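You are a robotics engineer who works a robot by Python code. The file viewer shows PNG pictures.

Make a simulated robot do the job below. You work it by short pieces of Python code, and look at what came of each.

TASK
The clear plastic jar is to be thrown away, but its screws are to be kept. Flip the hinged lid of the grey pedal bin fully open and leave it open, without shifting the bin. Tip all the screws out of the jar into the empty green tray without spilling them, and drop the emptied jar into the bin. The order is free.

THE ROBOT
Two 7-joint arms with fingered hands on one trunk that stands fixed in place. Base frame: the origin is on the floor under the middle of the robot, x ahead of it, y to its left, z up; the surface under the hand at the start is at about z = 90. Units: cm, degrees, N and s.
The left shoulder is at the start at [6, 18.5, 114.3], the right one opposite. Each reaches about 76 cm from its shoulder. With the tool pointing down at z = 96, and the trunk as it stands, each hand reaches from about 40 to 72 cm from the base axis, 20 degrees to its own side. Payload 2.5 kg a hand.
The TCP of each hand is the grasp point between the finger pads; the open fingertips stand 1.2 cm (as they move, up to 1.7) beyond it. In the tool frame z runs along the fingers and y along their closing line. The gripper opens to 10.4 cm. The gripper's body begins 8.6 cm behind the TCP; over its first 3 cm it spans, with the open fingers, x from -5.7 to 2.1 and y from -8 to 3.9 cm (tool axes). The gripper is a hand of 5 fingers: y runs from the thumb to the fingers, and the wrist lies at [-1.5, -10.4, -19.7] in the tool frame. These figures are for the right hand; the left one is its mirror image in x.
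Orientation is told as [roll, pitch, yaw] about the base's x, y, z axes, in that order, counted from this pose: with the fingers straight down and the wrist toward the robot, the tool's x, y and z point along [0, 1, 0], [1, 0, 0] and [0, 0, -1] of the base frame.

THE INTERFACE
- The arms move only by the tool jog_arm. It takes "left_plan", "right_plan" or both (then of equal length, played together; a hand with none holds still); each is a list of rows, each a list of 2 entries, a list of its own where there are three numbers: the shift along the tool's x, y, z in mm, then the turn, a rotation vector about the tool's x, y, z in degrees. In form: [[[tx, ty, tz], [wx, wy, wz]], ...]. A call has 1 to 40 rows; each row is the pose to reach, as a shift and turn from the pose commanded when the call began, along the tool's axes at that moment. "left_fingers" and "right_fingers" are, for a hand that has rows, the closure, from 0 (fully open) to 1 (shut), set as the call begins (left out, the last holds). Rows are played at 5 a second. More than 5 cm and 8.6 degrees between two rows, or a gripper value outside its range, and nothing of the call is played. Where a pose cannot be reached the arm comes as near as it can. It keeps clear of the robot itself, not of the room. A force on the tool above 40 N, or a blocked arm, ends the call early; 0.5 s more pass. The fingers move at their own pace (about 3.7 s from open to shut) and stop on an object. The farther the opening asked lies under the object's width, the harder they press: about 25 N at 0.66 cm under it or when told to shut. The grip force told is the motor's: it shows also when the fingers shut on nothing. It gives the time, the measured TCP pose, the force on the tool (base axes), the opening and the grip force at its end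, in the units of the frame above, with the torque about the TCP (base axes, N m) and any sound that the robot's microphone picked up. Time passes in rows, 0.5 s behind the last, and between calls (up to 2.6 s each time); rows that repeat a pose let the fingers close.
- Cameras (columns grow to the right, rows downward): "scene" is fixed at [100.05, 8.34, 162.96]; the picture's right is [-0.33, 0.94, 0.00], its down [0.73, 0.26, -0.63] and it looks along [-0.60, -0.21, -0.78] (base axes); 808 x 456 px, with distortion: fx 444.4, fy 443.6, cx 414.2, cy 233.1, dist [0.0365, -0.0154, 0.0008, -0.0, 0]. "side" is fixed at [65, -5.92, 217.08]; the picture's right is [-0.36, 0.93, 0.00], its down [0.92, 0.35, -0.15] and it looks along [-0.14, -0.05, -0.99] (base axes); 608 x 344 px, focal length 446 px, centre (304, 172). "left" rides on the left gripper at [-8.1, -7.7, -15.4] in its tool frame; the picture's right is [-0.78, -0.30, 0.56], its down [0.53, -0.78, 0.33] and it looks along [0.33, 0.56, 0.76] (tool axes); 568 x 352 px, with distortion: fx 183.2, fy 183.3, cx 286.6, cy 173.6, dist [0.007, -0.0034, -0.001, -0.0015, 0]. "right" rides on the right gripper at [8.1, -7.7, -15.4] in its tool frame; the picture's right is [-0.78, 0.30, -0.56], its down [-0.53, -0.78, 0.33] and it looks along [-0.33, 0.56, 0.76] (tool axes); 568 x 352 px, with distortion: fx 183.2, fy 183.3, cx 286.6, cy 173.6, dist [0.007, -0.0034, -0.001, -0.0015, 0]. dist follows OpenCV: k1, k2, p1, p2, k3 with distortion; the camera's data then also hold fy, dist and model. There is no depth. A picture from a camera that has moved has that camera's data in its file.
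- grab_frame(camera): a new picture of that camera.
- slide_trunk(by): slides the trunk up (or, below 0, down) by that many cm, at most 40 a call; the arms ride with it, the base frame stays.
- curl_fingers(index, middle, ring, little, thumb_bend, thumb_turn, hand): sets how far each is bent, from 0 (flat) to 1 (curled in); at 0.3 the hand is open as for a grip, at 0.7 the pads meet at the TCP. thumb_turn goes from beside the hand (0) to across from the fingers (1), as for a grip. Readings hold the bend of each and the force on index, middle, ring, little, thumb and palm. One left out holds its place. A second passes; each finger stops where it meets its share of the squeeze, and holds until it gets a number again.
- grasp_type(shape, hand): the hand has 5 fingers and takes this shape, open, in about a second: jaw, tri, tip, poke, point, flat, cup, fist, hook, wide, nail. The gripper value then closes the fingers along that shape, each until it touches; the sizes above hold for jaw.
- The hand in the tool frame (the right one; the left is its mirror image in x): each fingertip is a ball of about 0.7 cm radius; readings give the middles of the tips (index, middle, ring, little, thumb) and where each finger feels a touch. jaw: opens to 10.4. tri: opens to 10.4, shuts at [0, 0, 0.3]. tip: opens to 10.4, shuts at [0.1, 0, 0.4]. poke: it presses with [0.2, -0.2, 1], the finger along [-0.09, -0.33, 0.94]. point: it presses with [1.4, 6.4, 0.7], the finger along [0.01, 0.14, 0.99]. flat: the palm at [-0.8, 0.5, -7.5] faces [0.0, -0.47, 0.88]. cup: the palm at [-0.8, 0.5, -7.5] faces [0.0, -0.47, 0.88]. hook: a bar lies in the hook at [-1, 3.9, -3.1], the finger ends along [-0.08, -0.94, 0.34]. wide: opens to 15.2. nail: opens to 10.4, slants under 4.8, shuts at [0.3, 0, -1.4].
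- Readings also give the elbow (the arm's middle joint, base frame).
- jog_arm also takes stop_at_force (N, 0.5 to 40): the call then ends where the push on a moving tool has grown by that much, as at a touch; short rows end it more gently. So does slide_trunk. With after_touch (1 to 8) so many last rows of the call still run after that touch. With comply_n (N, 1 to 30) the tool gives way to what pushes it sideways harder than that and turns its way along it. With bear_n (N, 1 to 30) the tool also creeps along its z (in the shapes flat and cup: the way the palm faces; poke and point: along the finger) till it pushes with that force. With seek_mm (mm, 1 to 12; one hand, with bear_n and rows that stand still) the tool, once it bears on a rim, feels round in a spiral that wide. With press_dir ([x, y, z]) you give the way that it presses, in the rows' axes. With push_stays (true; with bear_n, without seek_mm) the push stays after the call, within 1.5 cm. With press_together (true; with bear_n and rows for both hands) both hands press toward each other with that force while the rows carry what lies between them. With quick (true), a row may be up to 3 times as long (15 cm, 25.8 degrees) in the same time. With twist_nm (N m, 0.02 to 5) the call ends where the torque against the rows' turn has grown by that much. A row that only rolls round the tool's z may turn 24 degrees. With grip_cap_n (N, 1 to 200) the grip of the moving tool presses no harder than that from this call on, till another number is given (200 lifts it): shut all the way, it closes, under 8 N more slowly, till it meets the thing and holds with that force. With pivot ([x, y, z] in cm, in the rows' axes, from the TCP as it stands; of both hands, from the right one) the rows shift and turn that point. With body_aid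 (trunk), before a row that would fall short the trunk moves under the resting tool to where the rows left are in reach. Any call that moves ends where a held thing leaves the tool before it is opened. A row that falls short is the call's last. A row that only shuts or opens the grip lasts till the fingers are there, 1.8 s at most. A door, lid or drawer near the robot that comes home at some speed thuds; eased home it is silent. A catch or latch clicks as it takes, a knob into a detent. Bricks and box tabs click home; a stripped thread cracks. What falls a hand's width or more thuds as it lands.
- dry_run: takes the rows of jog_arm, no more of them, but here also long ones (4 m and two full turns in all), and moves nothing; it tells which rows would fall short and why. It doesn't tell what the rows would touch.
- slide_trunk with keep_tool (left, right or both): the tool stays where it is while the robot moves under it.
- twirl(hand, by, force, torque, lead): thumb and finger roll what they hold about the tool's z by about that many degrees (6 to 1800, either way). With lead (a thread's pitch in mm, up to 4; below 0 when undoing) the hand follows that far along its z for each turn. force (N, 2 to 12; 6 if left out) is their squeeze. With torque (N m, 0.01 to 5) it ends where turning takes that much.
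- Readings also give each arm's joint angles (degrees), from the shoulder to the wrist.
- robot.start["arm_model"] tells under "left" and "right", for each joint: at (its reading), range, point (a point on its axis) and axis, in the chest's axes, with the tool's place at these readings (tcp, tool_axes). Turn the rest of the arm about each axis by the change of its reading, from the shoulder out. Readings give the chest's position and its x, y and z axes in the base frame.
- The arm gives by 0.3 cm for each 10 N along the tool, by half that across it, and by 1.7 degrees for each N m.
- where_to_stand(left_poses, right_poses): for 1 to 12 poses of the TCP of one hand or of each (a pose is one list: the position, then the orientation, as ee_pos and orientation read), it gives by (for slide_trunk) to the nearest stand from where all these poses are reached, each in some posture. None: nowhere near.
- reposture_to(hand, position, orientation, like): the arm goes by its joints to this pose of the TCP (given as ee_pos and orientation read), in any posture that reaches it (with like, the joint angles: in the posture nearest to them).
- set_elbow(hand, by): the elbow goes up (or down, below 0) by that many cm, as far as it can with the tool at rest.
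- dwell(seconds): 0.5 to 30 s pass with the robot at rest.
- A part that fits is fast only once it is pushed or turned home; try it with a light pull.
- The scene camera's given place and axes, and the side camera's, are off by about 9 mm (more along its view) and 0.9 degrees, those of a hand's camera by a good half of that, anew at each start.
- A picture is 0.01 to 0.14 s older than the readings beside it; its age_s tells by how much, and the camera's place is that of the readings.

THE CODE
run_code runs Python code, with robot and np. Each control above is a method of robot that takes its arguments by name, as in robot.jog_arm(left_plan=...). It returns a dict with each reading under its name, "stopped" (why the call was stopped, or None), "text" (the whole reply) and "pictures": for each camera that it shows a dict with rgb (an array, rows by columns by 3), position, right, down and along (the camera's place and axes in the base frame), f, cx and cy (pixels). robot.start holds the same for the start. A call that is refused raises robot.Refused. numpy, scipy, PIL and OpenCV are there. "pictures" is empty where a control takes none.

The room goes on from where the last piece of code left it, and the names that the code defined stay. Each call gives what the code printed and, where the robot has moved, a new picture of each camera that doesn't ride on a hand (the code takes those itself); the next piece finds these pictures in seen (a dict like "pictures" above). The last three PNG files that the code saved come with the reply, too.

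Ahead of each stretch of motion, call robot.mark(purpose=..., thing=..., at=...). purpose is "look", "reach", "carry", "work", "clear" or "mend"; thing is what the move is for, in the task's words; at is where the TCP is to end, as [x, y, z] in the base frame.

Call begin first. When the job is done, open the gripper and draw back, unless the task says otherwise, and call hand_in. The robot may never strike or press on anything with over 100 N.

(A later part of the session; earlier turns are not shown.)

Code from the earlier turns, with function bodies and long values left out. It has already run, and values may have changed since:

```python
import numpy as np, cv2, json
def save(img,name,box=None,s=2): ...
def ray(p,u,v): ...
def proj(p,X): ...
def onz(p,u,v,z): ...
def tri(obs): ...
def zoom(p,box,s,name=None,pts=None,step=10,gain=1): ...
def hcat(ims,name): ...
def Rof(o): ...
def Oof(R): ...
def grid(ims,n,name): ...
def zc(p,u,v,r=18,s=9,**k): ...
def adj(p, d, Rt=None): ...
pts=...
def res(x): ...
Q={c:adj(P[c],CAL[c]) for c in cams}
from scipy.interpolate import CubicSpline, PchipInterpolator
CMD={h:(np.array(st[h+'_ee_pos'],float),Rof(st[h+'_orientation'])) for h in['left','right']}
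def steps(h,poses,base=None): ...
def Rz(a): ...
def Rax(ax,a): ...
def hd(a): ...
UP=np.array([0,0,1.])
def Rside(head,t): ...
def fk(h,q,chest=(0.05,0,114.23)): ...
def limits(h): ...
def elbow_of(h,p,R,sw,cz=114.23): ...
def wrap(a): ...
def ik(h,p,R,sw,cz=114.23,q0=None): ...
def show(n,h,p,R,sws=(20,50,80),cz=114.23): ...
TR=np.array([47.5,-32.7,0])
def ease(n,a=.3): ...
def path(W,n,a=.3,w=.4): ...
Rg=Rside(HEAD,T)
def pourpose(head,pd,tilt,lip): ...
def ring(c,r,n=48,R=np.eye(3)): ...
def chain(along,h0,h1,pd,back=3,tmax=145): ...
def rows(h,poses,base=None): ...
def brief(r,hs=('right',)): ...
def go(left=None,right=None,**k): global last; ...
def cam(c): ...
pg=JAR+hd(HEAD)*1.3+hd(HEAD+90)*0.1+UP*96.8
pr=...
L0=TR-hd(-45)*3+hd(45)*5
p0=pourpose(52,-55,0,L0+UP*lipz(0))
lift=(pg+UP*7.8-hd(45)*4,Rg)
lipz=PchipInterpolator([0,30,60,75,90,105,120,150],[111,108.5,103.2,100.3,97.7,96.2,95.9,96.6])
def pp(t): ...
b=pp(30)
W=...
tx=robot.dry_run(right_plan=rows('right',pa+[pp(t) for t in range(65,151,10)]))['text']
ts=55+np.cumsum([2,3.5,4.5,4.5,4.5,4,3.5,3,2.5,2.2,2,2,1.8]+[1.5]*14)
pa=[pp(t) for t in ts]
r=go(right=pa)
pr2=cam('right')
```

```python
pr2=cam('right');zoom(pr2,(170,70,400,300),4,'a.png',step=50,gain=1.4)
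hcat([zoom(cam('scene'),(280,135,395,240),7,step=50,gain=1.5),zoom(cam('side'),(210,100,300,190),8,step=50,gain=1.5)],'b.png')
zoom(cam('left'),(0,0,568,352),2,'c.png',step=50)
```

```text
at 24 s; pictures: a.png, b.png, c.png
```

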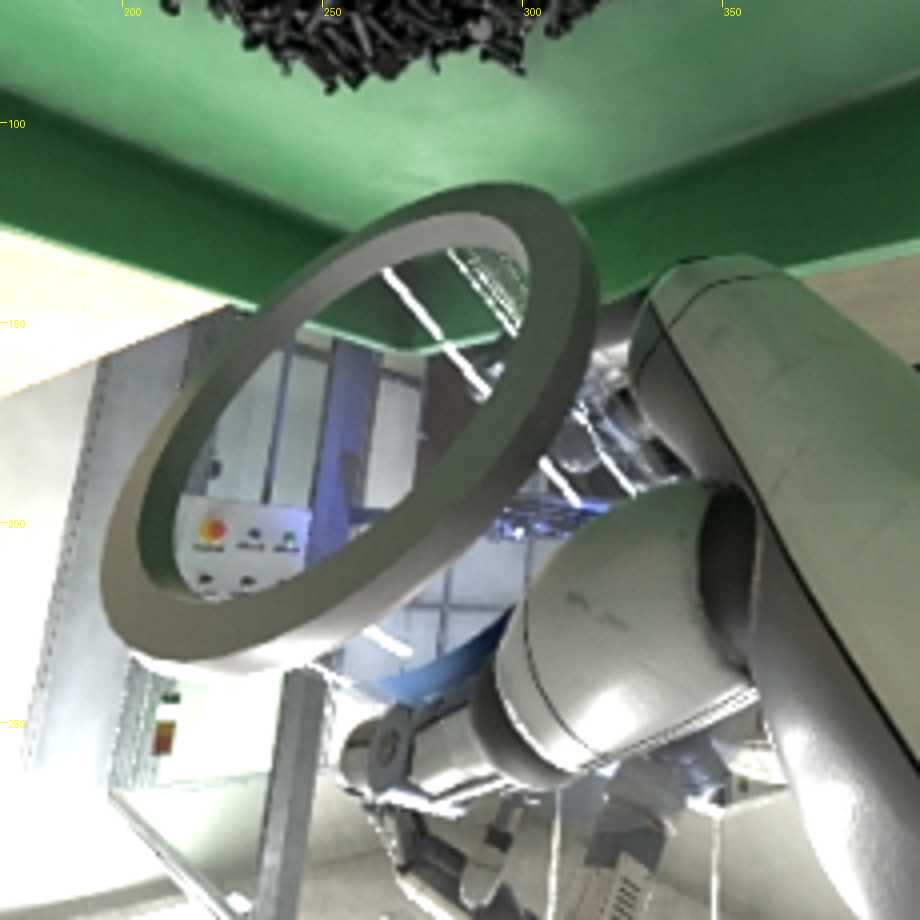

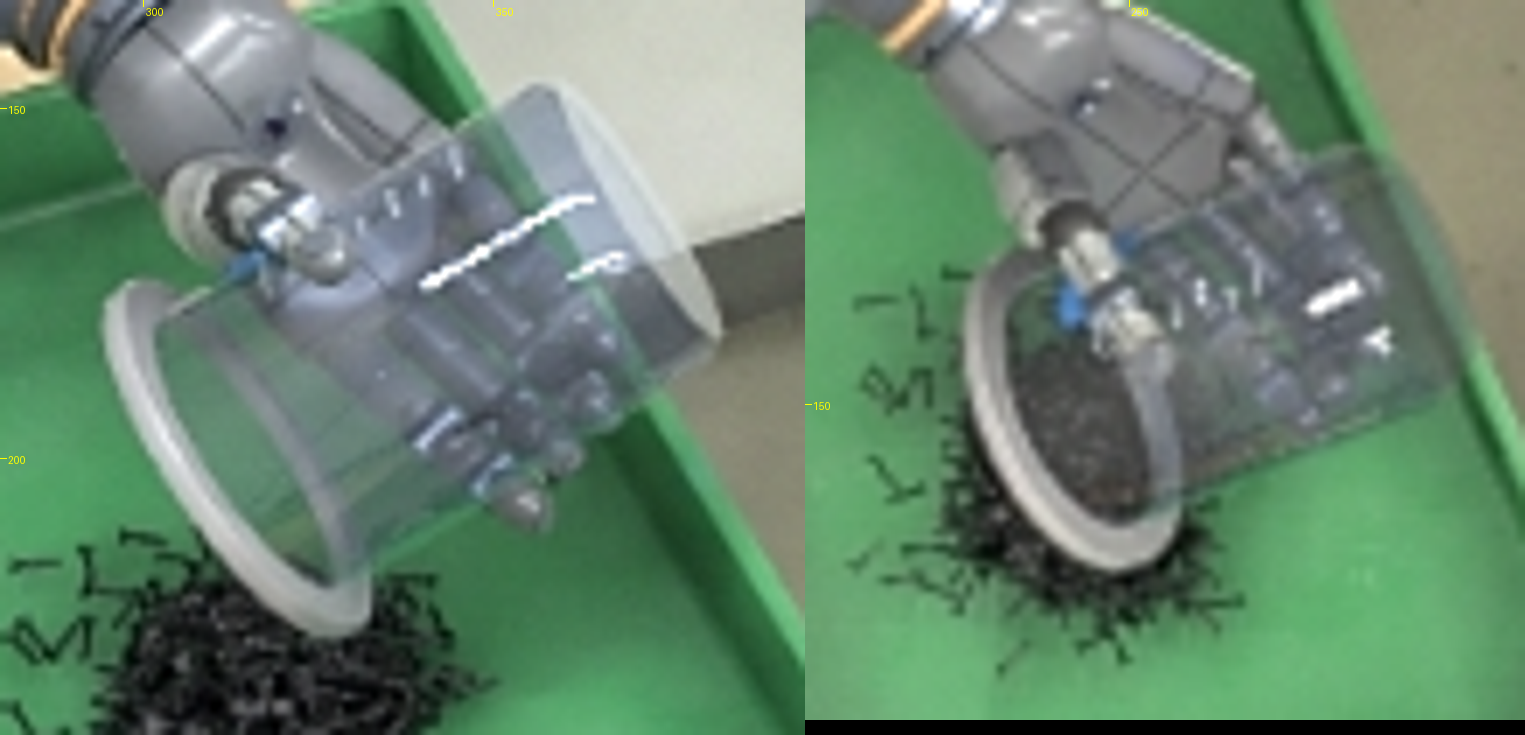

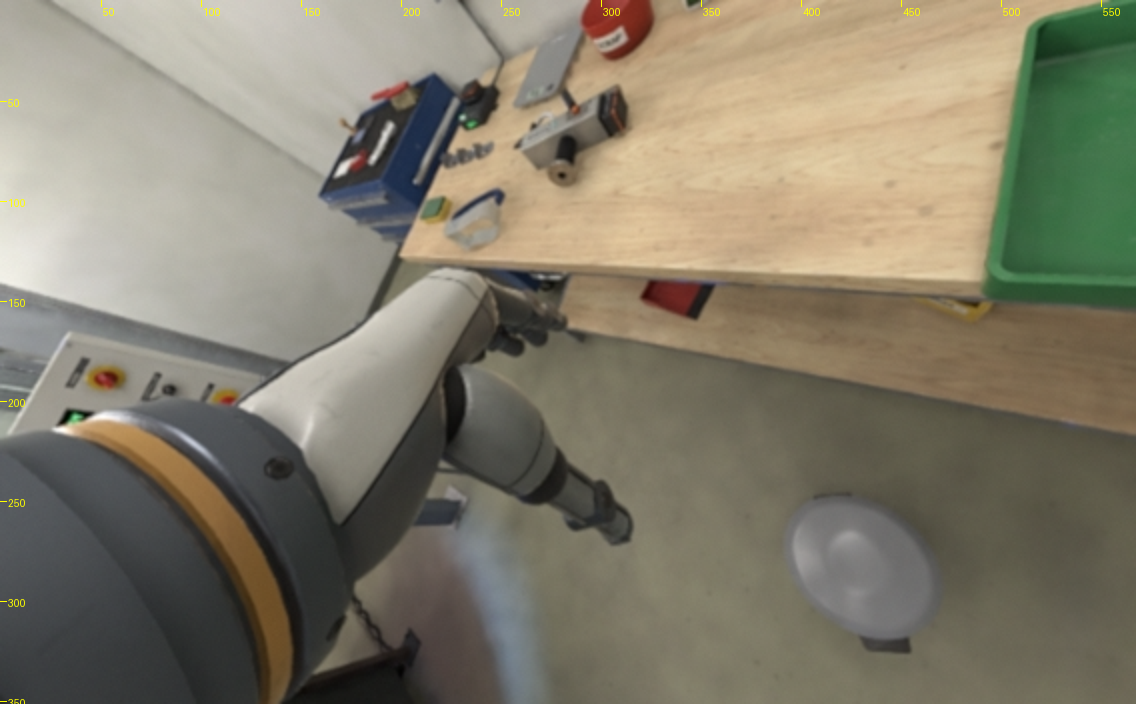

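```python
robot.mark(purpose='reach',thing='lid of the grey pedal bin',at=[8,22,32])
r=robot.grasp_type(shape='flat',hand='left');brief(r,('left','right'))
TIPS=np.array(r['left_fingertips'])
H=np.array([43.85,12.7,35.2]);FH=-15.3;BIN=np.array([31.7,16.2,0])
def lpose(tip,pitch=0,yaw=None):
    R=Rof([0,pitch,FH if yaw is None else yaw]);return np.array(tip)-R@TIPS[1],R
cz=96.3
for n,tip,pi in [('pre',H-hd(FH)*32+UP*2,0),('under',H-hd(FH)*26.2-UP*2.5,0),('45',H-hd(FH)*17+UP*15,-10),('100',H+hd(FH)*3+UP*22,-10)]:
    show(n,'left',*lpose(tip,pi),(20,50,80),cz)
for yaw in [0,20,40,55]:
    R=Rof([0,0,yaw])
    show(f'wait{yaw}','right',np.array([36,14,101.]),R,(55,80))
    show(f'drop{yaw}','right',BIN+UP*36,R,(55,80),cz)
```

```text
t 24.9 stopped None chest [0.06, -0.01, 114.27] {'right_touch': [[1.02, 3.94, -3.9], [-1.08, 4.31, 0.4], [-2.76, 4.24, 0.02], [-4.22, 3.76, -1.78], [0.19, -4.06, -2.67]]}
{'ee_pos': [48.91, 20.93, 120.81], 'orientation': [0.0, 0.0, -0.1], 'ft_force': [-0.5, -0.8, -0.3], 'wrist_torque': [-0.04, -0.02, 0.04], 'grip_width': 0.0, 'grip_force': 0.0, 'shape': 'flat', 'bend': [0.01, 0.03, 0.02, 0.05, 0.32, 0.08], 'finger forces': [0.0, 0.0, 0.0, 0.1, 0.1, 0.0], 'fingertips': [[-1.05, 9.45, -2.16], [1.1, 10.27, -1.46], [3.16, 9.47, -2.17], [5.31, 7.23, -3.2], [-4.89, 5.06, -4.43]], 'joint angles': [100.0, 37.2, -43.3, 84.8, 63.6, -115.2, 32.7], 'elbow': [27.76, 33.8, 119.56]}
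{'ee_pos': [47.6, -23.99, 104.02], 'orientation': [-122.7, 63.4, 114.1], 'ft_force': [-0.5, 0.3, -0.9], 'wrist_torque': [-0.01, -0.05, -0.03], 'grip_width': 8.75, 'grip_force': 21.9, 'shape': 'wide', 'bend': [0.34, 0.39, 0.38, 0.42, 0.35, 0.98], 'finger forces': [21.3, 8.2, 2.0, 0.9, 31.6, 0.0], 'fingertips': [[0.62, 5.43, 0.43], [-1.06, 4.68, 0.42], [-2.81, 4.87, 0.04], [-4.31, 4.6, -1.37], [0.0, -4.84, 0.41]], 'touch': [[1.02, 3.94, -3.9], [-1.08, 4.31, 0.4], [-2.76, 4.24, 0.02], [-4.22, 3.76, -1.78], [0.19, -4.06, -2.67]], 'joint angles': [39.2, 79.2, -41.8, 90.9, -30.3, 61.6, -57.2], 'elbow': [11.01, -44.83, 110.36]}
pre 20 [ -56.   21.   -9.   78. -177.  -17. -175.] alt [ 3. 17.  5.] e [-13.9  27.9  80.6] w [-6.9 27.  55.5] d 43.7
pre 50 [ -48.   38.  -37.   78. -115.  -29.  144.] alt [ 65.  29. -36.] e [-9.2 34.2 80.4] w [-6.9 27.  55.5] d 43.7
pre 80 [-27.  49. -75.  78. -87. -47. 138.] alt [ 93.  47. -42.] e [-2.2 37.5 78.9] w [-6.9 27.  55.5] d 43.7
under 20 [ -42.   18.  -12.   67.  179.  -14. -171.] alt [-1. 14.  9.] e [-9.6 26.4 75.7] w [-1.3 25.5 51. ] d 46.4
under 50 [ -34.   32.  -41.   67. -114.  -24.  145.] alt [ 66.  24. -35.] e [-5.7 31.8 75.9] w [-1.3 25.5 51. ] d 46.4
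under 80 [-16.  41. -77.  67. -85. -40. 140.] alt [ 95.  40. -40.] e [ 0.4 34.6 75.3] w [-1.3 25.5 51. ] d 46.4
45 20 [-59.  22.  -3. 114.  15.  -7.  -5.] alt [-165.    7.  175.] e [-14.4  28.4  81.6] w [ 4.8 23.8 64.6] d 32.2
45 50 [-52.  46. -25. 114. -67. -24.  93.] alt [113.  24. -87.] e [-8.1 37.3 82.8] w [ 4.8 23.8 64.6] d 32.2
45 80 [-21.  63. -67. 114. -66. -47. 111.] alt [114.  47. -69.] e [ 1.9 41.8 83.2] w [ 4.8 23.8 64.6] d 32.2
100 20 [-20.  17. -11. 118.  10. -48.   3.] alt [-170.   48. -177.] e [-0.9 25.9 71.2] w [24.1 18.5 71.6] d 30.6
100 50 [ -9.  40. -33. 118.  -0. -46.  39.] alt [ 180.   46. -141.] e [ 4.3 35.1 75. ] w [24.1 18.5 71.6] d 30.6
100 80 [ 21.  56. -72. 118. -10. -48.  74.] alt [ 170.   48. -106.] e [12.5 39.9 81. ] w [24.1 18.5 71.6] d 30.6
wait0 55 [  82.  -12.  -71.  100.   45. -119.   92.] alt [-135.  119.  -88.] e [ 31.9 -11.  111.4] w [ 25.6  12.5 120.7] d 37.2
wait0 80 [ 101.   -8.  -84.  100.   65. -103.  104.] alt [-115.  103.  -76.] e [ 32.  -12.7 119.4] w [ 25.6  12.5 120.7] d 37.2
drop0 55 none
drop0 80 none
wait20 55 [  81.   -5.  -69.  106.   47. -108.   75.] alt [-133.  108. -105.] e [ 32.5 -14.3 110.5] w [ 26.7   9.  120.7] d 35.0
wait20 80 [100.  -0. -84. 106.  64. -91.  86.] alt [-116.   91.  -94.] e [ 32.6 -16.3 118.9] w [ 26.7   9.  120.7] d 35.0
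drop20 55 [ 16. -26. -58.  20. -51. -31.  82.] alt [129.  31. -98.] e [13.4 -5.1 74. ] w [22.4 11.2 55.7] d 52.9
drop20 80 [ 20. -25. -81.  20. -31. -34.  88.] alt [149.  34. -92.] e [14.5 -5.5 74.1] w [22.4 11.2 55.7] d 52.9
wait40 55 [ 79.   1. -67. 108.  53. -96.  55.] alt [-127.   96. -125.] e [ 32.7 -17.2 109.7] w [ 29.    6.1 120.7] d 34.3
wait40 80 [ 98.   6. -83. 108.  67. -78.  65.] alt [-113.   78. -115.] e [ 32.8 -19.5 118.1] w [ 29.    6.1 120.7] d 34.3
drop40 55 [ 15. -18. -59.  31. -24. -22.  42.] alt [ 156.   22. -138.] e [13.7 -8.5 72.3] w [24.7  8.3 55.7] d 52.1
drop40 80 [ 22. -16. -81.  31. -16. -24.  58.] alt [ 164.   24. -122.] e [15.8 -9.3 72.8] w [24.7  8.3 55.7] d 52.1
wait55 55 [ 77.   4. -65. 107.  60. -88.  38.] alt [-120.   88. -142.] e [ 32.7 -18.8 109.2] w [ 31.2   4.6 120.7] d 34.8
wait55 80 [ 96.  10. -82. 107.  73. -70.  46.] alt [-107.   70. -134.] e [ 32.8 -21.2 117.5] w [ 31.2   4.6 120.7] d 34.8
drop55 55 [ 18. -16. -58.  31.  10. -17.  -2.] alt [-170.   17.  178.] e [15.  -9.2 72.5] w [26.9  6.8 55.7] d 52.2
drop55 80 [ 25. -14. -81.  31.  12. -16.  21.] alt [-168.   16. -159.] e [ 17.  -10.   73.1] w [26.9  6.8 55.7] d 52.2
at 25 s; pictures: scene, side
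```

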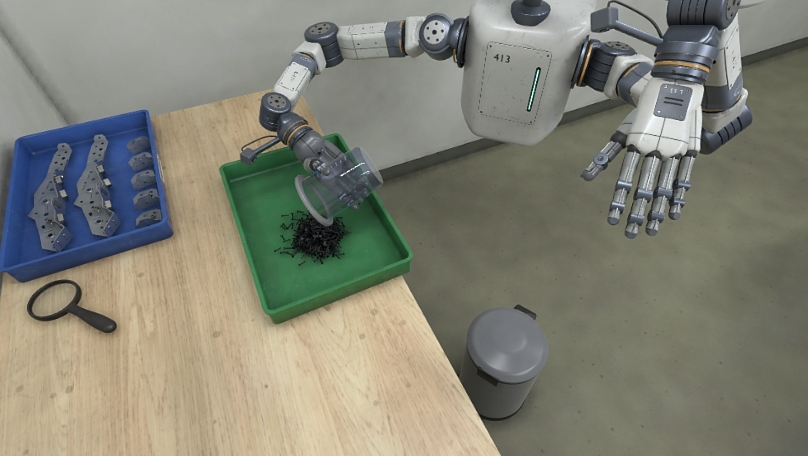

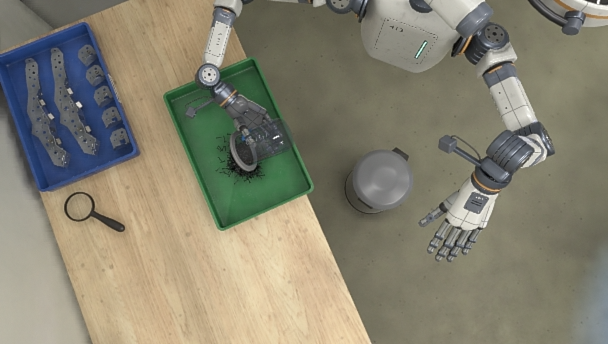

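```python
def Rhand(psi,phi,rho):
    a=hd(psi)*np.cos(np.radians(phi))-UP*np.sin(np.radians(phi));x=hd(psi)*np.sin(np.radians(phi))+UP*np.cos(np.radians(phi))
    x=Rax(a,-rho)@x;n=np.cross(a,x)
    return np.stack([x,.6*a+.8*n,.8*a-.6*n],1)
DZ=20;cz=114.3-DZ
def sh(W): return [(p+UP*DZ,R) for p,R in W]
JC=np.array([0.5,-0.1,-1.3])
wait=(np.array([39,14,104.]),Rhand(65,45,15))
Rd=Rhand(70,70,15);drop=(BIN+UP*35.5-Rd@JC,Rd)
show('wait','right',*wait,(55,80,100));show('drop','right',*drop,(30,55,80),cz)
w1=(np.array([48,-20,110.]),pp(85)[1])
w2=(np.array([49,-5,110.]),Rhand(40,30,-25))
RW=[CMD['right'],w1,w2,wait]
for w in RW[1:3]: show('w','right',*w,(55,80))
rp=path(RW,26,.25);print(steps('right',rp))
print(robot.dry_run(right_plan=rows('right',rp+path([wait]+sh([drop]),10,.05)))['text'])
def tipat(th,r,off=0):
    t=np.radians(th);return H+r*(-hd(FH)*np.cos(t)+UP*np.sin(t))-off*(hd(FH)*np.sin(t)+UP*np.cos(t))
for yaw,pi in [(FH,0),(-35,0),(-35,-10)]:
    lpre=lpose(H-hd(FH)*31+UP*3,pi,yaw)
    LW=[CMD['left'],(np.array([44,32,95.]),Rof([0,-10,-5])),(np.array([26,32,68.]),Rof([0,-10,-10]))]+sh([lpre])
    lp=path(LW,26,.25);print(steps('left',lp))
    arc=[lpose(H-hd(FH)*30-UP*2.5,pi,yaw)]+[lpose(tipat(t,rr,1.5),pi,yaw) for t,rr in[(0,26),(15,25),(30,24),(45,23),(60,23),(75,23),(90,23),(105,23)]]
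    print(yaw,pi,robot.dry_run(left_plan=rows('left',lp+sh(arc)))['text'])
```

```text
wait 55 [ 71.  16. -58. 108.  65. -77.  92.] alt [-115.   77.  -88.] e [ 31.3 -24.5 106.7] w [ 35.6  -2.1 119.2] d 34.2
wait 80 [ 91.  24. -80. 108.  77. -57.  99.] alt [-103.   57.  -81.] e [ 31.6 -27.5 114.9] w [ 35.6  -2.1 119.2] d 34.2
wait 100 [ 108.   24. -100.  108.   86.  -41.  103.] alt [-94.  41. -77.] e [ 30.4 -27.5 121.9] w [ 35.6  -2.1 119.2] d 34.2
drop 30 none
drop 55 none
drop 80 none
w 55 [ 25.  61.   1. 110. 102. -70. 141.] alt [-78.  70. -39.] e [ 13.4 -42.1 103.2] w [ 34.6 -36.4 117.3] d 33.8
w 80 [ 38.  80. -27. 110. 120. -51. 133.] alt [-60.  51. -47.] e [ 10.8 -45.  111.2] w [ 34.6 -36.4 117.3] d 33.8
w 55 [ 52.  47. -33. 122.  63. -68. 132.] alt [-117.   68.  -48.] e [ 22.3 -37.5 103.8] w [ 34.9 -20.1 118.6] d 29.2
w 80 [ 81.  61. -69. 122.  68. -48. 143.] alt [-112.   48.  -37.] e [ 20.8 -41.2 112.6] w [ 34.9 -20.1 118.6] d 29.2
(np.float64(2.4422897201610327), np.float64(7.204835087376594))
right hand would fall short: row 36 (row 36: the arm would meet the robot's body; short by 2.9 cm and 1.0 degrees; the last pose is in reach with the trunk moved by -10.0 cm; with body_aid the robot looks for a place from which the rows are in reach)
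right fingertips at the last pose, as now bent (base frame): [[35.6, 17.5, 51.6], [34.9, 15.8, 51.4], [35.1, 14.1, 51.0], [35.5, 12.3, 51.8], [26.6, 15.8, 56.5]]
(np.float64(4.419002651833188), np.float64(1.9115199945327574))
-15.3 0 every row is in reach
left fingertips at the last pose, as now bent (base frame): [[46.8, 9.5, 78.5], [48.1, 11.4, 77.9], [48.0, 13.6, 78.5], [46.3, 16.2, 79.6], [41.6, 7.0, 80.8]]
(np.float64(4.41886527814641), np.float64(4.512096061855139))
-35 0 every row is in reach
left fingertips at the last pose, as now bent (base frame): [[46.2, 10.1, 78.5], [48.1, 11.4, 77.9], [48.8, 13.6, 78.5], [48.1, 16.6, 79.6], [40.5, 9.4, 80.8]]
(np.float64(4.400556421773582), np.float64(4.125597898450489))
-35 -10 every row is in reach
left fingertips at the last pose, as now bent (base frame): [[46.1, 10.1, 78.4], [48.1, 11.4, 77.9], [48.7, 13.6, 78.4], [47.9, 16.7, 79.1], [40.2, 9.7, 79.9]]
at 25 s; pictures: scene, side
```

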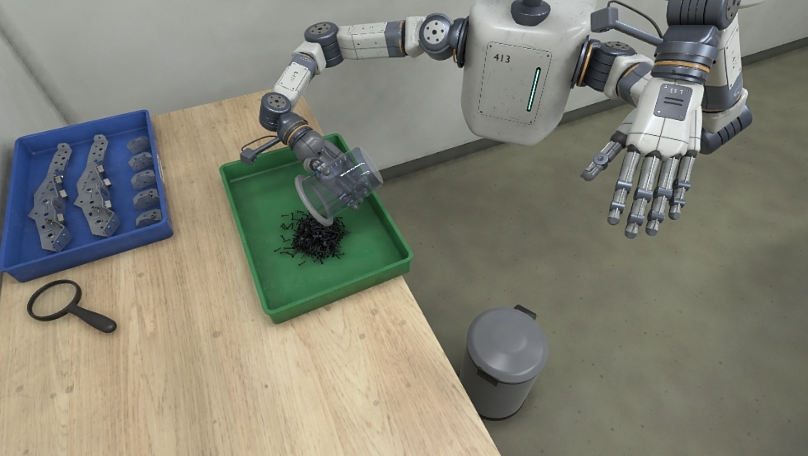

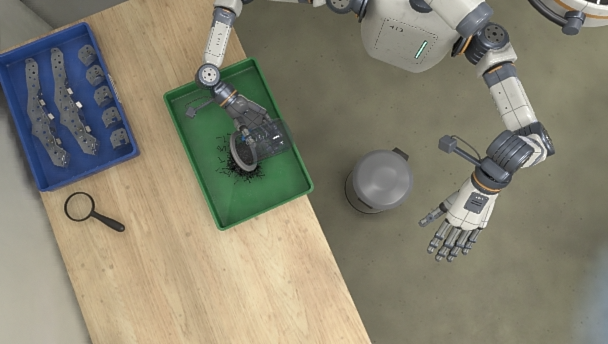

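```python
DZ=16;cz=114.3-DZ
wait=(np.array([34,18.5,105.]),Rhand(55,60,25))
show('wait','right',*wait,(55,80,100))
w1=(np.array([49,-20,110.]),pp(90)[1])
w2=(np.array([49,-2,112.]),Rhand(40,35,-25))
rp=path([CMD['right'],w1,w2,wait],28,.22);print(steps('right',rp))
Rd=Rhand(65,65,20)
print(robot.dry_run(right_plan=rows('right',rp+path([wait,(BIN+UP*(35.5+29)-Rd@JC,Rd)],10,.05)))['text'])
lpre=lpose(H-hd(FH)*32+UP*4)
lp=path([CMD['left'],(np.array([43,31,95.]),Rof([0,-8,-5])),(np.array([25,31,70.]),Rof([0,-8,-10]))]+sh([lpre]),28,.22);print(steps('left',lp))
arc=[lpose(H-hd(FH)*30-UP*2.5)]+[lpose(tipat(t,rr,1.5),-t/8) for t,rr in[(0,26),(15,25),(30,24),(45,23),(60,23),(75,23),(90,23),(105,23)]]
print(robot.dry_run(left_plan=rows('left',lp+sh(arc)))['text'])
print(robot.dry_run(left_plan=rows('left',lp),right_plan=rows('right',rp))['text'])
KP=np.array([[0,0,0],[8.1,-7.7,-15.4],[-1.5,-10.4,-19.7],[-1,10,-1.5]])
print([round(min(np.linalg.norm(a[0]+a[1]@(i*[-1,1,1])-b[0]-b[1]@j) for i in KP for j in KP)) for a,b in zip(lp,rp)])
```

```text
wait 55 [ 86.  -1. -66. 100.  69. -92. 105.] alt [-111.   92.  -75.] e [ 33.  -16.2 113.3] w [ 30.8   7.4 124.1] d 37.2
wait 80 [104.   4. -83. 100.  85. -73. 109.] alt [-95.  73. -71.] e [ 32.2 -18.5 121.2] w [ 30.8   7.4 124.1] d 37.2
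wait 100 [119.   4. -97. 100.  98. -58. 109.] alt [-82.  58. -71.] e [ 29.8 -18.5 127.3] w [ 30.8   7.4 124.1] d 37.2
(np.float64(2.6421685442696528), np.float64(6.860415618397334))
every row is in reach
right fingertips at the last pose, as now bent (base frame): [[35.8, 17.7, 60.9], [35.1, 16.1, 60.6], [35.4, 14.4, 60.1], [35.7, 12.6, 60.8], [26.6, 15.8, 65.1]]
(np.float64(3.916447805082643), np.float64(1.4128901262266138))
every row is in reach
left fingertips at the last pose, as now bent (base frame): [[46.7, 9.5, 74.3], [48.1, 11.4, 73.9], [47.9, 13.7, 74.3], [46.0, 16.3, 74.9], [41.1, 7.1, 75.6]]
every row is in reach
left fingertips at the last pose, as now bent (base frame): [[11.6, 19.1, 55.9], [12.9, 21.0, 55.3], [12.8, 23.2, 55.9], [11.1, 25.8, 57.0], [6.4, 16.5, 58.2]]
right fingertips at the last pose, as now bent (base frame): [[38.9, 19.6, 103.2], [38.1, 18.1, 102.7], [38.3, 16.4, 102.2], [38.3, 14.5, 102.8], [29.3, 18.4, 106.5]]
[48, 48, 47, 45, 44, 44, 43, 42, 41, 40, 39, 39, 39, 40, 42, 44, 46, 47, 49, 49, 50, 51, 52, 52, 52, 52, 52, 52]
at 25 s; pictures: scene, side
```

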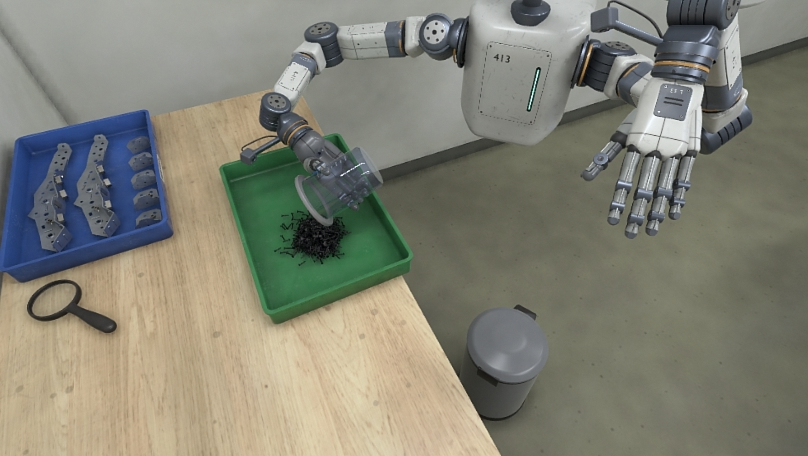

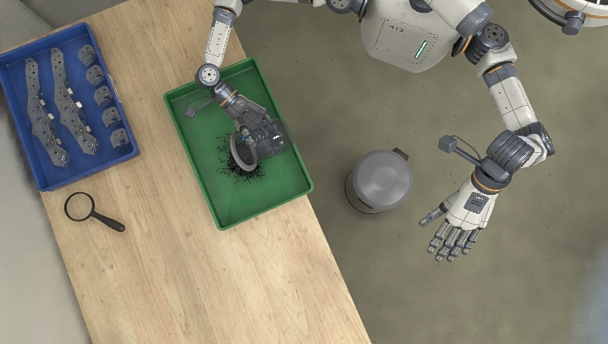

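```python
robot.mark(purpose='carry',thing='emptied jar (left hand meanwhile reaches for the bin lid)',at=wait[0].round(1).tolist())
r=go(left=lp,right=rp)
PL1=cam('left');PR1=cam('right')
BM=np.vstack([ring(BIN+UP*35.2,12.56),[[16.81,16.66,35],[18.63,23.03,35],[42.91,9.31,35.2],[44.78,16.08,35.2]]])
zoom(PL1,(0,0,568,352),2,'a.png',pts=BM,step=50);zoom(PR1,(0,0,568,352),2,'b.png',pts=BM,step=50)
```

```text
t 30.9 stopped None chest [0.05, -0.01, 114.24] {'right_touch': [[1.07, 3.92, -3.94], [-1.08, 4.34, 0.36], [-2.8, 4.26, 0.02], [-4.23, 3.8, -1.84], [0.17, -4.08, -2.8]]}
{'ee_pos': [2.71, 22.76, 53.7], 'orientation': [0.1, -0.1, -14.9], 'ft_force': [0.1, 0.3, 0.5], 'wrist_torque': [0.02, -0.03, -0.01], 'grip_width': 0.0, 'grip_force': 0.1, 'shape': 'flat', 'bend': [0.01, 0.0, 0.0, 0.03, 0.32, 0.0], 'finger forces': [0.1, 0.1, 0.0, 0.1, 0.1, 0.0], 'fingertips': [[-1.12, 9.31, -2.01], [0.96, 10.63, -1.99], [3.2, 9.74, -2.38], [5.44, 7.26, -3.22], [-4.03, 5.71, -4.68]], 'joint angles': [-2.9, 47.2, -113.9, 78.3, -68.8, -64.4, 141.9], 'elbow': [4.24, 37.25, 94.64]}
{'ee_pos': [33.95, 18.43, 105.06], 'orientation': [29.0, 20.4, 4.2], 'ft_force': [-0.4, -0.9, -0.6], 'wrist_torque': [0.05, 0.0, -0.02], 'grip_width': 8.75, 'grip_force': 22.4, 'shape': 'wide', 'bend': [0.34, 0.39, 0.38, 0.42, 0.35, 0.98], 'finger forces': [21.0, 8.2, 2.1, 1.0, 31.7, 0.0], 'fingertips': [[0.62, 5.43, 0.43], [-1.06, 4.68, 0.42], [-2.81, 4.87, 0.04], [-4.17, 4.58, -1.29], [0.0, -4.84, 0.41]], 'touch': [[1.07, 3.92, -3.94], [-1.08, 4.34, 0.36], [-2.8, 4.26, 0.02], [-4.23, 3.8, -1.84], [0.17, -4.08, -2.8]], 'joint angles': [94.7, 2.0, -73.5, 99.8, -103.3, 83.6, -72.0], 'elbow': [32.71, -17.47, 116.79]}
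at 31 s; pictures: scene, side, a.png, b.png
```

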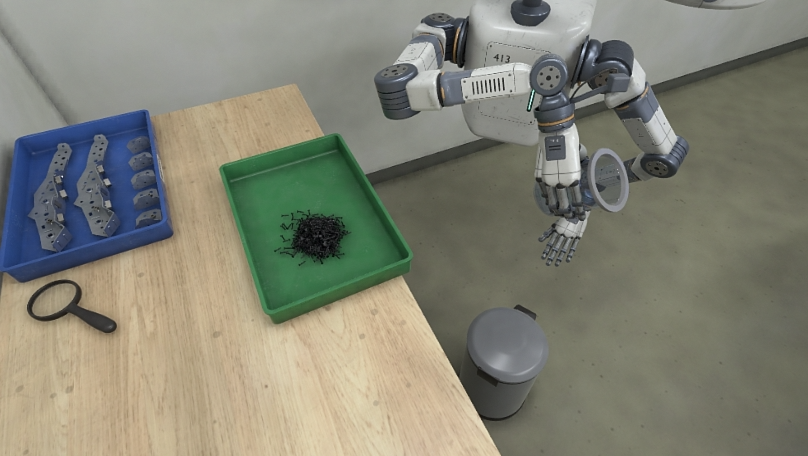

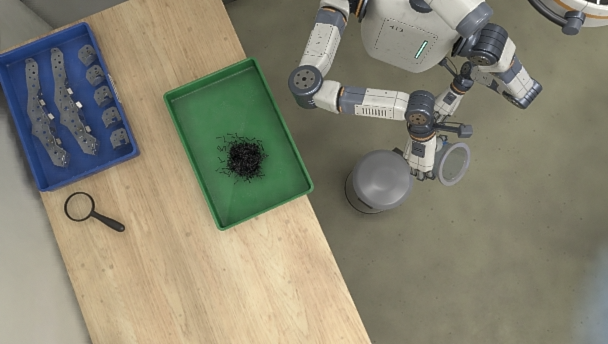

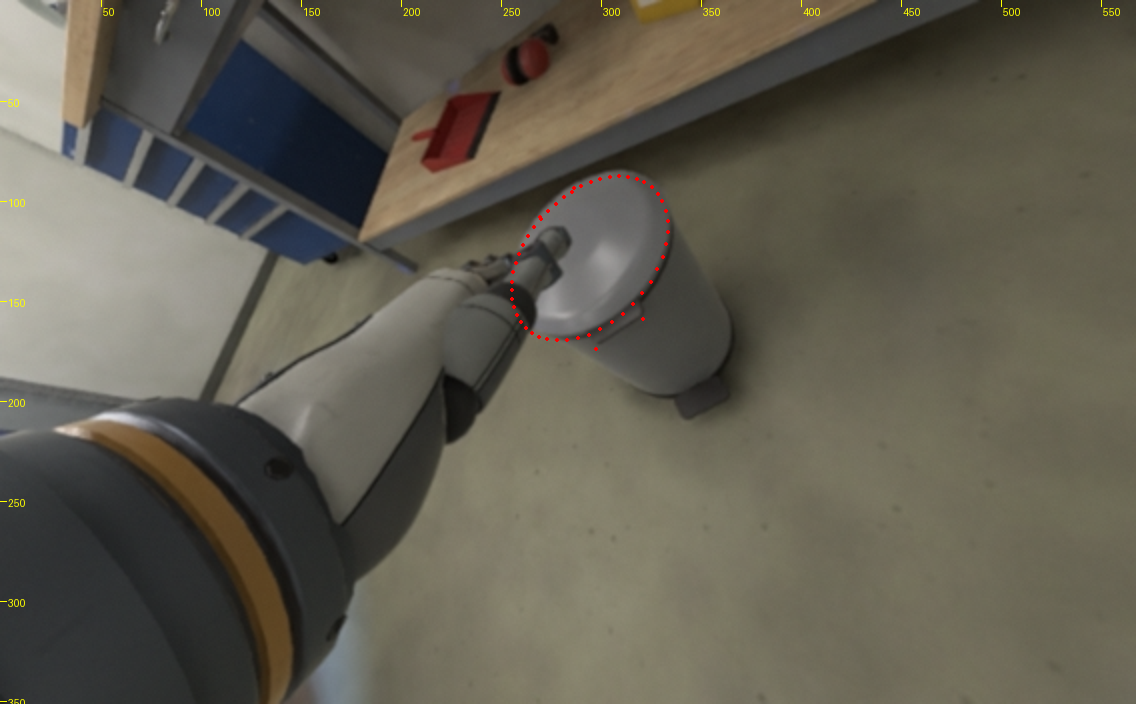

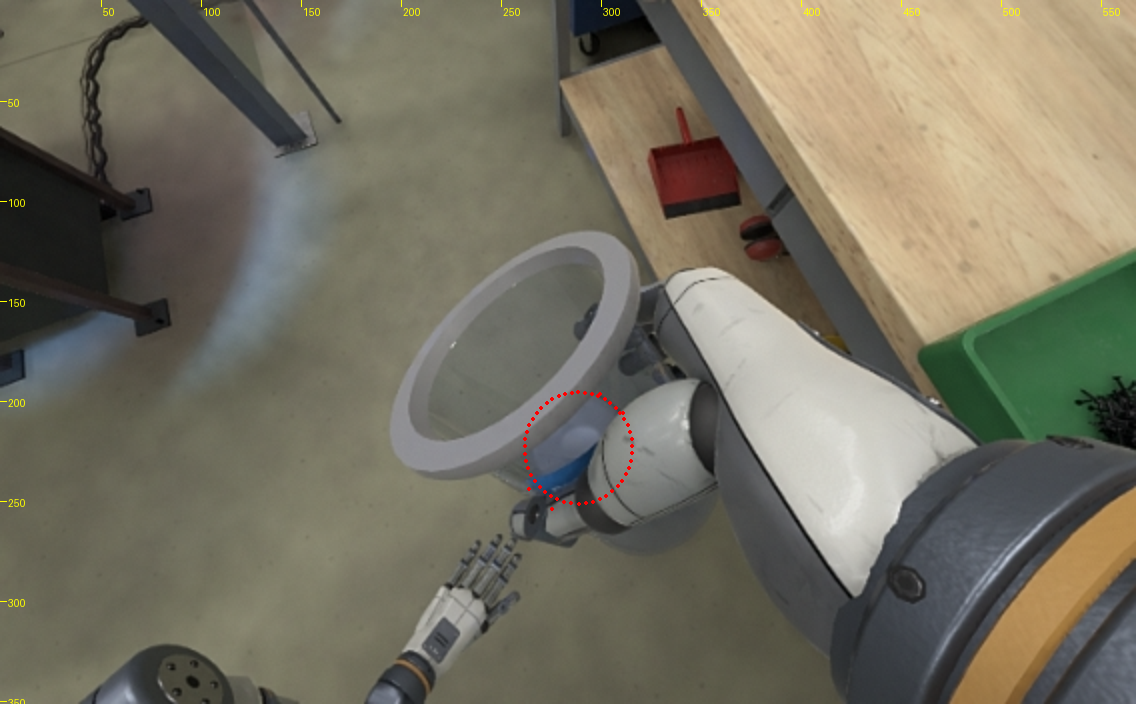

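```python
robot.mark(purpose='reach',thing='lid of the grey pedal bin',at=[8.3,21.3,31])
r=robot.slide_trunk(by=-16);brief(r,('left','right'))
for h in CMD: CMD[h]=(CMD[h][0]-UP*16,CMD[h][1])
PL2=cam('left')
zoom(PL2,(0,0,568,352),2,'a.png',pts=BM,step=50)
zoom(PL1,(245,75,375,220),7,'b.png',gain=2)
u,v=proj(PL2,[17.7,19.85,35])[0].astype(int)
zoom(PL2,(u-70,u*0+max(0,v-80),u+70,v+50),8,'c.png',gain=2)
```

```text
t 33.5 stopped None chest [-0.01, 0.02, 98.27] {'right_touch': [[1.02, 3.82, -3.9], [-1.13, 4.25, 0.45], [-2.74, 4.33, -0.01], [-4.22, 3.87, -1.79], [0.29, -4.06, -2.71]]}
{'ee_pos': [2.77, 22.6, 37.95], 'orientation': [0.0, -0.1, -14.9], 'ft_force': [0.9, -0.3, 0.7], 'wrist_torque': [0.0, 0.0, 0.02], 'grip_width': 0.0, 'grip_force': 0.0, 'shape': 'flat', 'bend': [0.01, 0.0, 0.0, 0.03, 0.32, 0.0], 'finger forces': [0.0, 0.0, 0.0, 0.0, 0.1, 0.0], 'fingertips': [[-1.12, 9.31, -2.01], [0.96, 10.63, -1.99], [3.2, 9.74, -2.38], [5.44, 7.26, -3.22], [-4.03, 5.71, -4.68]], 'joint angles': [-2.8, 47.5, -113.8, 78.9, -68.7, -64.3, 141.4], 'elbow': [4.23, 37.21, 78.68]}
{'ee_pos': [33.96, 18.61, 89.26], 'orientation': [29.1, 20.4, 4.2], 'ft_force': [0.6, -0.5, -0.9], 'wrist_torque': [0.01, -0.03, -0.02], 'grip_width': 8.75, 'grip_force': 22.1, 'shape': 'wide', 'bend': [0.34, 0.39, 0.38, 0.42, 0.35, 0.98], 'finger forces': [21.0, 8.2, 2.0, 1.0, 31.7, 0.1], 'fingertips': [[0.62, 5.43, 0.43], [-1.06, 4.68, 0.42], [-2.81, 4.87, 0.04], [-4.17, 4.58, -1.29], [0.0, -4.84, 0.41]], 'touch': [[1.02, 3.82, -3.9], [-1.13, 4.25, 0.45], [-2.74, 4.33, -0.01], [-4.22, 3.87, -1.79], [0.29, -4.06, -2.71]], 'joint angles': [95.1, 2.1, -73.8, 99.8, -102.9, 83.2, -71.9], 'elbow': [32.68, -17.72, 101.3]}
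at 34 s; pictures: scene, side, a.png, b.png, c.png
```

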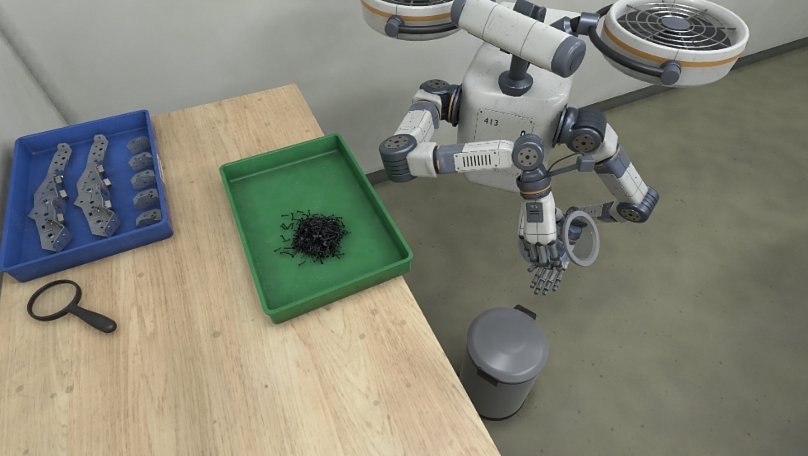

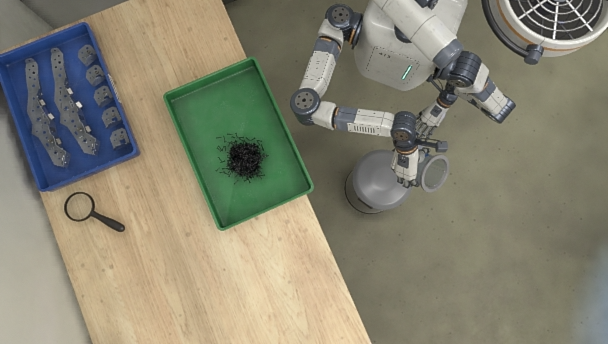

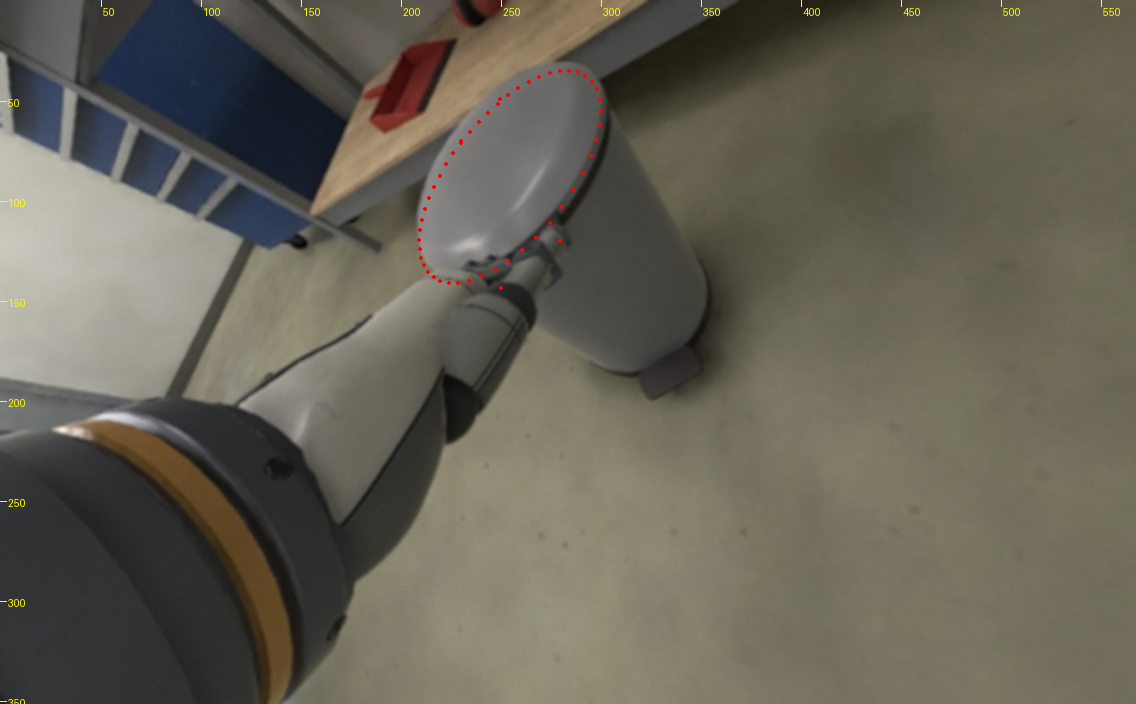

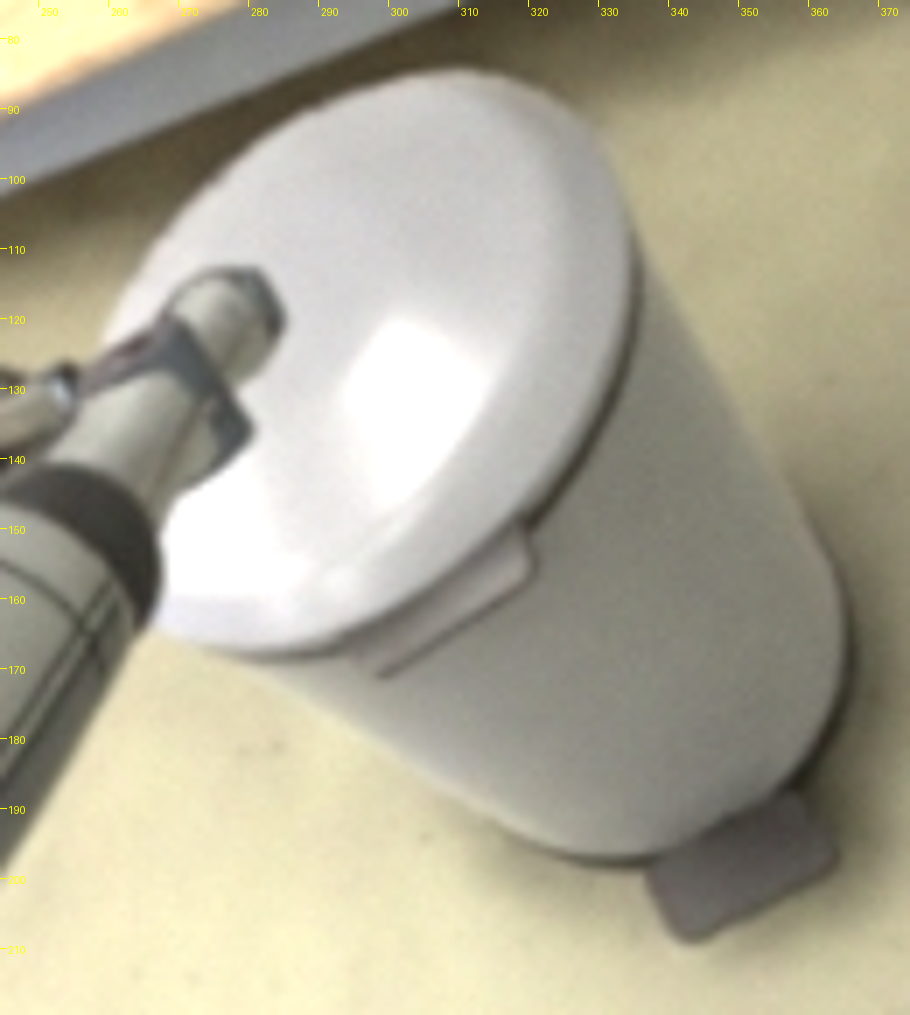

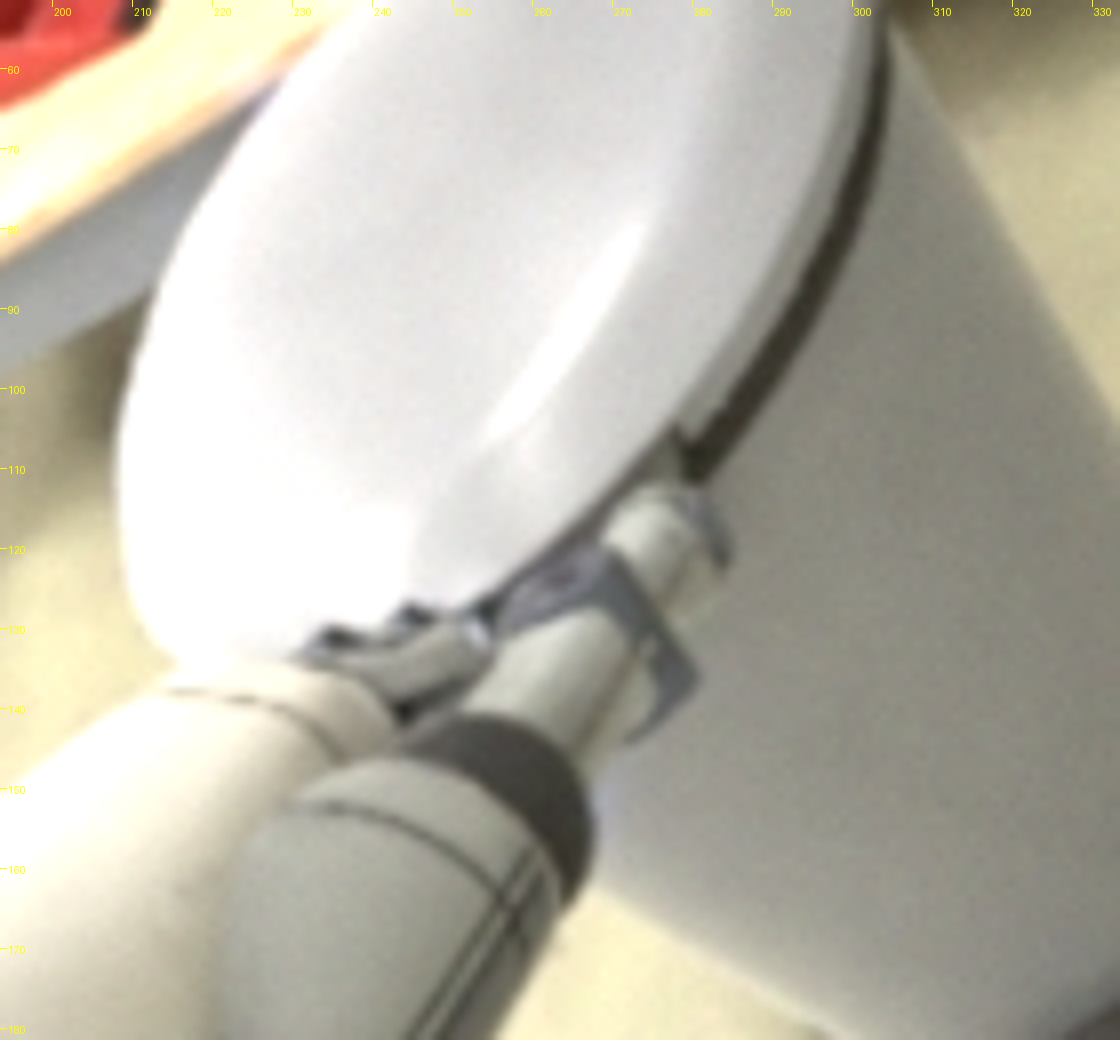

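```python
np.set_printoptions(precision=2)
print(tri([(PL1,321.3,155.5)]+[(Q[c],*uv) for c,uv in pts['T1'].items()]))
print(tri([(PL1,298.3,171.3)]+[(Q[c],*uv) for c,uv in pts['T2'].items()]))
print('root',tri([(PL1,318.3,148),(PL2,278,104.5),(Q['side'],391.3,150),(Q['left'],454.3,318.3),(Q['right'],31.5,294)]))
def ltips(r): return np.array(r['left_ee_pos'])+np.array(r['left_fingertips'])@Rof(r['left_orientation']).T
print(ltips(r))
S=cam('scene');zoom(S,(495,250,580,335),11,'a.png',pts=np.vstack([ltips(r),BM[-4:]]),gain=1.4)
# lower edge of lid skirt and of the dark band
for z in [34.5,35,35.5,36]:
    print(z,[round(float(np.linalg.norm((onz(p,*uv,z)-BIN)[:2])),2) for p,uv in [(PL2,(302.3,62)),(PL2,(296,84)),(PL2,(282,104.5)),(PL1,(334.3,115)),(PL1,(328,137)),(PL1,(283,167.7))]])
print('fan knob',tri([(S,672,74),(cam('side'),533,55)]))
```

```text
(array([17.04, 16.47, 35.49]), [0.42, 0.22, 0.12, 0.2, 0.1])
(array([18.69, 22.86, 35.48]), [0.51, 0.17, 0.16, 0.28, 0.04])
root (array([19.12, 15.31, 35.54]), [0.06, 0.28, 0.15, 0.15, 0.13])
[[11.48 19.12 39.98]
 [13.29 20.8  39.96]
 [13.   23.19 40.35]
 [11.18 25.99 41.18]
 [ 7.24 17.24 42.64]]
34.5 [12.68, 12.64, 12.14, 12.52, 12.4, 11.73]
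35 [13.04, 13.21, 12.83, 12.71, 12.74, 11.95]
35.5 [13.44, 13.81, 13.51, 12.91, 13.08, 12.18]
36 [13.88, 14.41, 14.2, 13.13, 13.43, 12.42]
fan knob (array([  3.95,  30.62, 113.77]), [0.18, 0.18])
at 34 s; pictures: a.png
```

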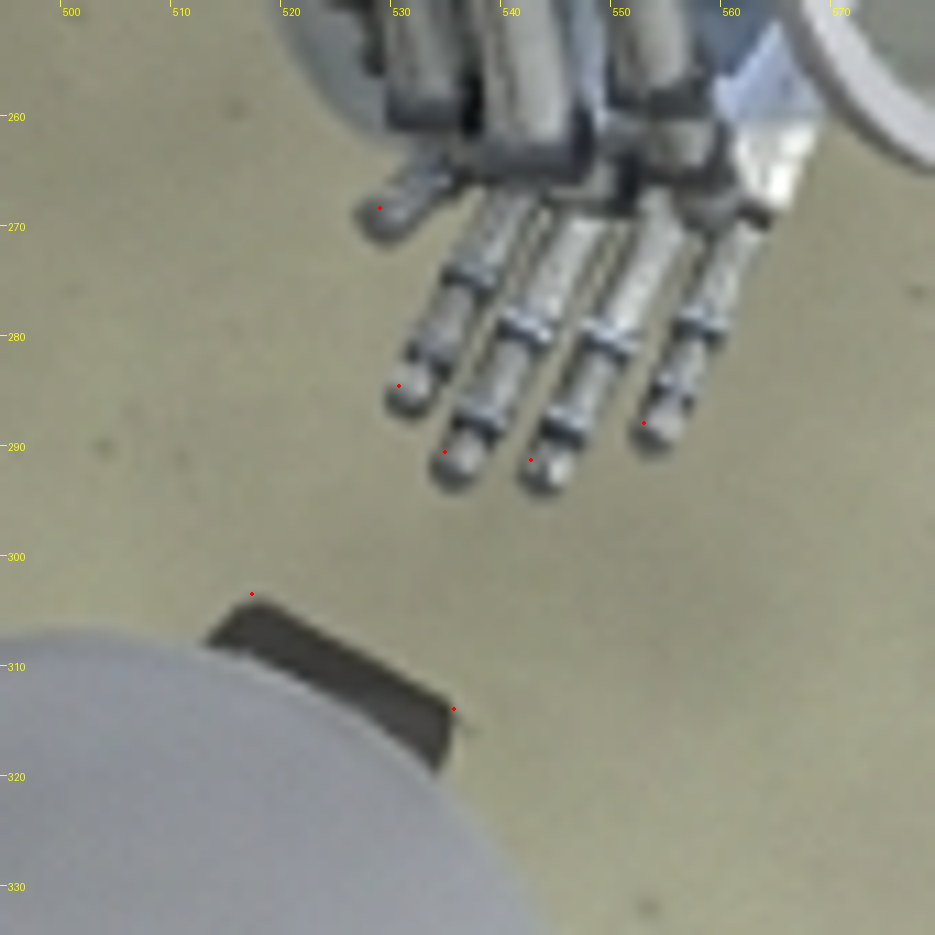

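```python
TIPS=np.array(r['left_fingertips'])
FH=-15.0;TAB=np.array([17.8,19.55,35.5]);BIN=np.array([31.6,15.85,0]);H=np.r_[(TAB+hd(FH)*27.0)[:2],35.3]
side=hd(FH+90)*(-0.3)
under=np.r_[(TAB+hd(FH)*0.7)[:2],33.1]+side
pa=path([CMD['left'],lpose(under-hd(FH)*3.2+UP*1.2),lpose(under)],10,.35)
r=go(left=pa);print(ltips(r))
S=cam('scene');zoom(S,(455,260,580,425),6,'a.png',pts=ltips(r),gain=1.4)
PL3=cam('left');zoom(PL3,(150,0,400,200),5,'b.png',gain=1.6,step=50)
```

```text
t 36.0 stopped None chest [-0.01, 0.02, 98.27] {'left_touch': [None, [0.95, 9.65, -3.98], None, None, None], 'right_touch': [[0.96, 3.93, -3.85], [-1.1, 4.3, 0.37], [-2.77, 4.22, -0.01], [-4.21, 3.8, -1.83], [0.2, -4.12, -2.75]]}
{'ee_pos': [7.78, 20.82, 31.1], 'orientation': [0.0, 0.0, -14.9], 'ft_force': [-0.4, 0.4, -1.7], 'wrist_torque': [-0.04, 0.02, -0.01], 'grip_width': 0.0, 'grip_force': 0.0, 'shape': 'flat', 'bend': [0.01, 0.0, 0.0, 0.03, 0.32, 0.0], 'finger forces': [0.0, 0.8, 0.0, 0.0, 0.0, 0.0], 'fingertips': [[-1.12, 9.31, -2.01], [0.98, 10.63, -1.94], [3.2, 9.74, -2.38], [5.44, 7.26, -3.22], [-4.03, 5.71, -4.68]], 'touch': [None, [0.95, 9.65, -3.98], None, None, None], 'joint angles': [-0.1, 34.2, -110.2, 57.2, -68.3, -53.4, 149.2], 'elbow': [5.17, 32.18, 75.05]}
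[[16.49 17.34 33.11]
 [18.3  19.03 33.04]
 [18.02 21.41 33.48]
 [16.19 24.21 34.32]
 [12.26 15.46 35.78]]
at 36 s; pictures: scene, side, a.png, b.png
```

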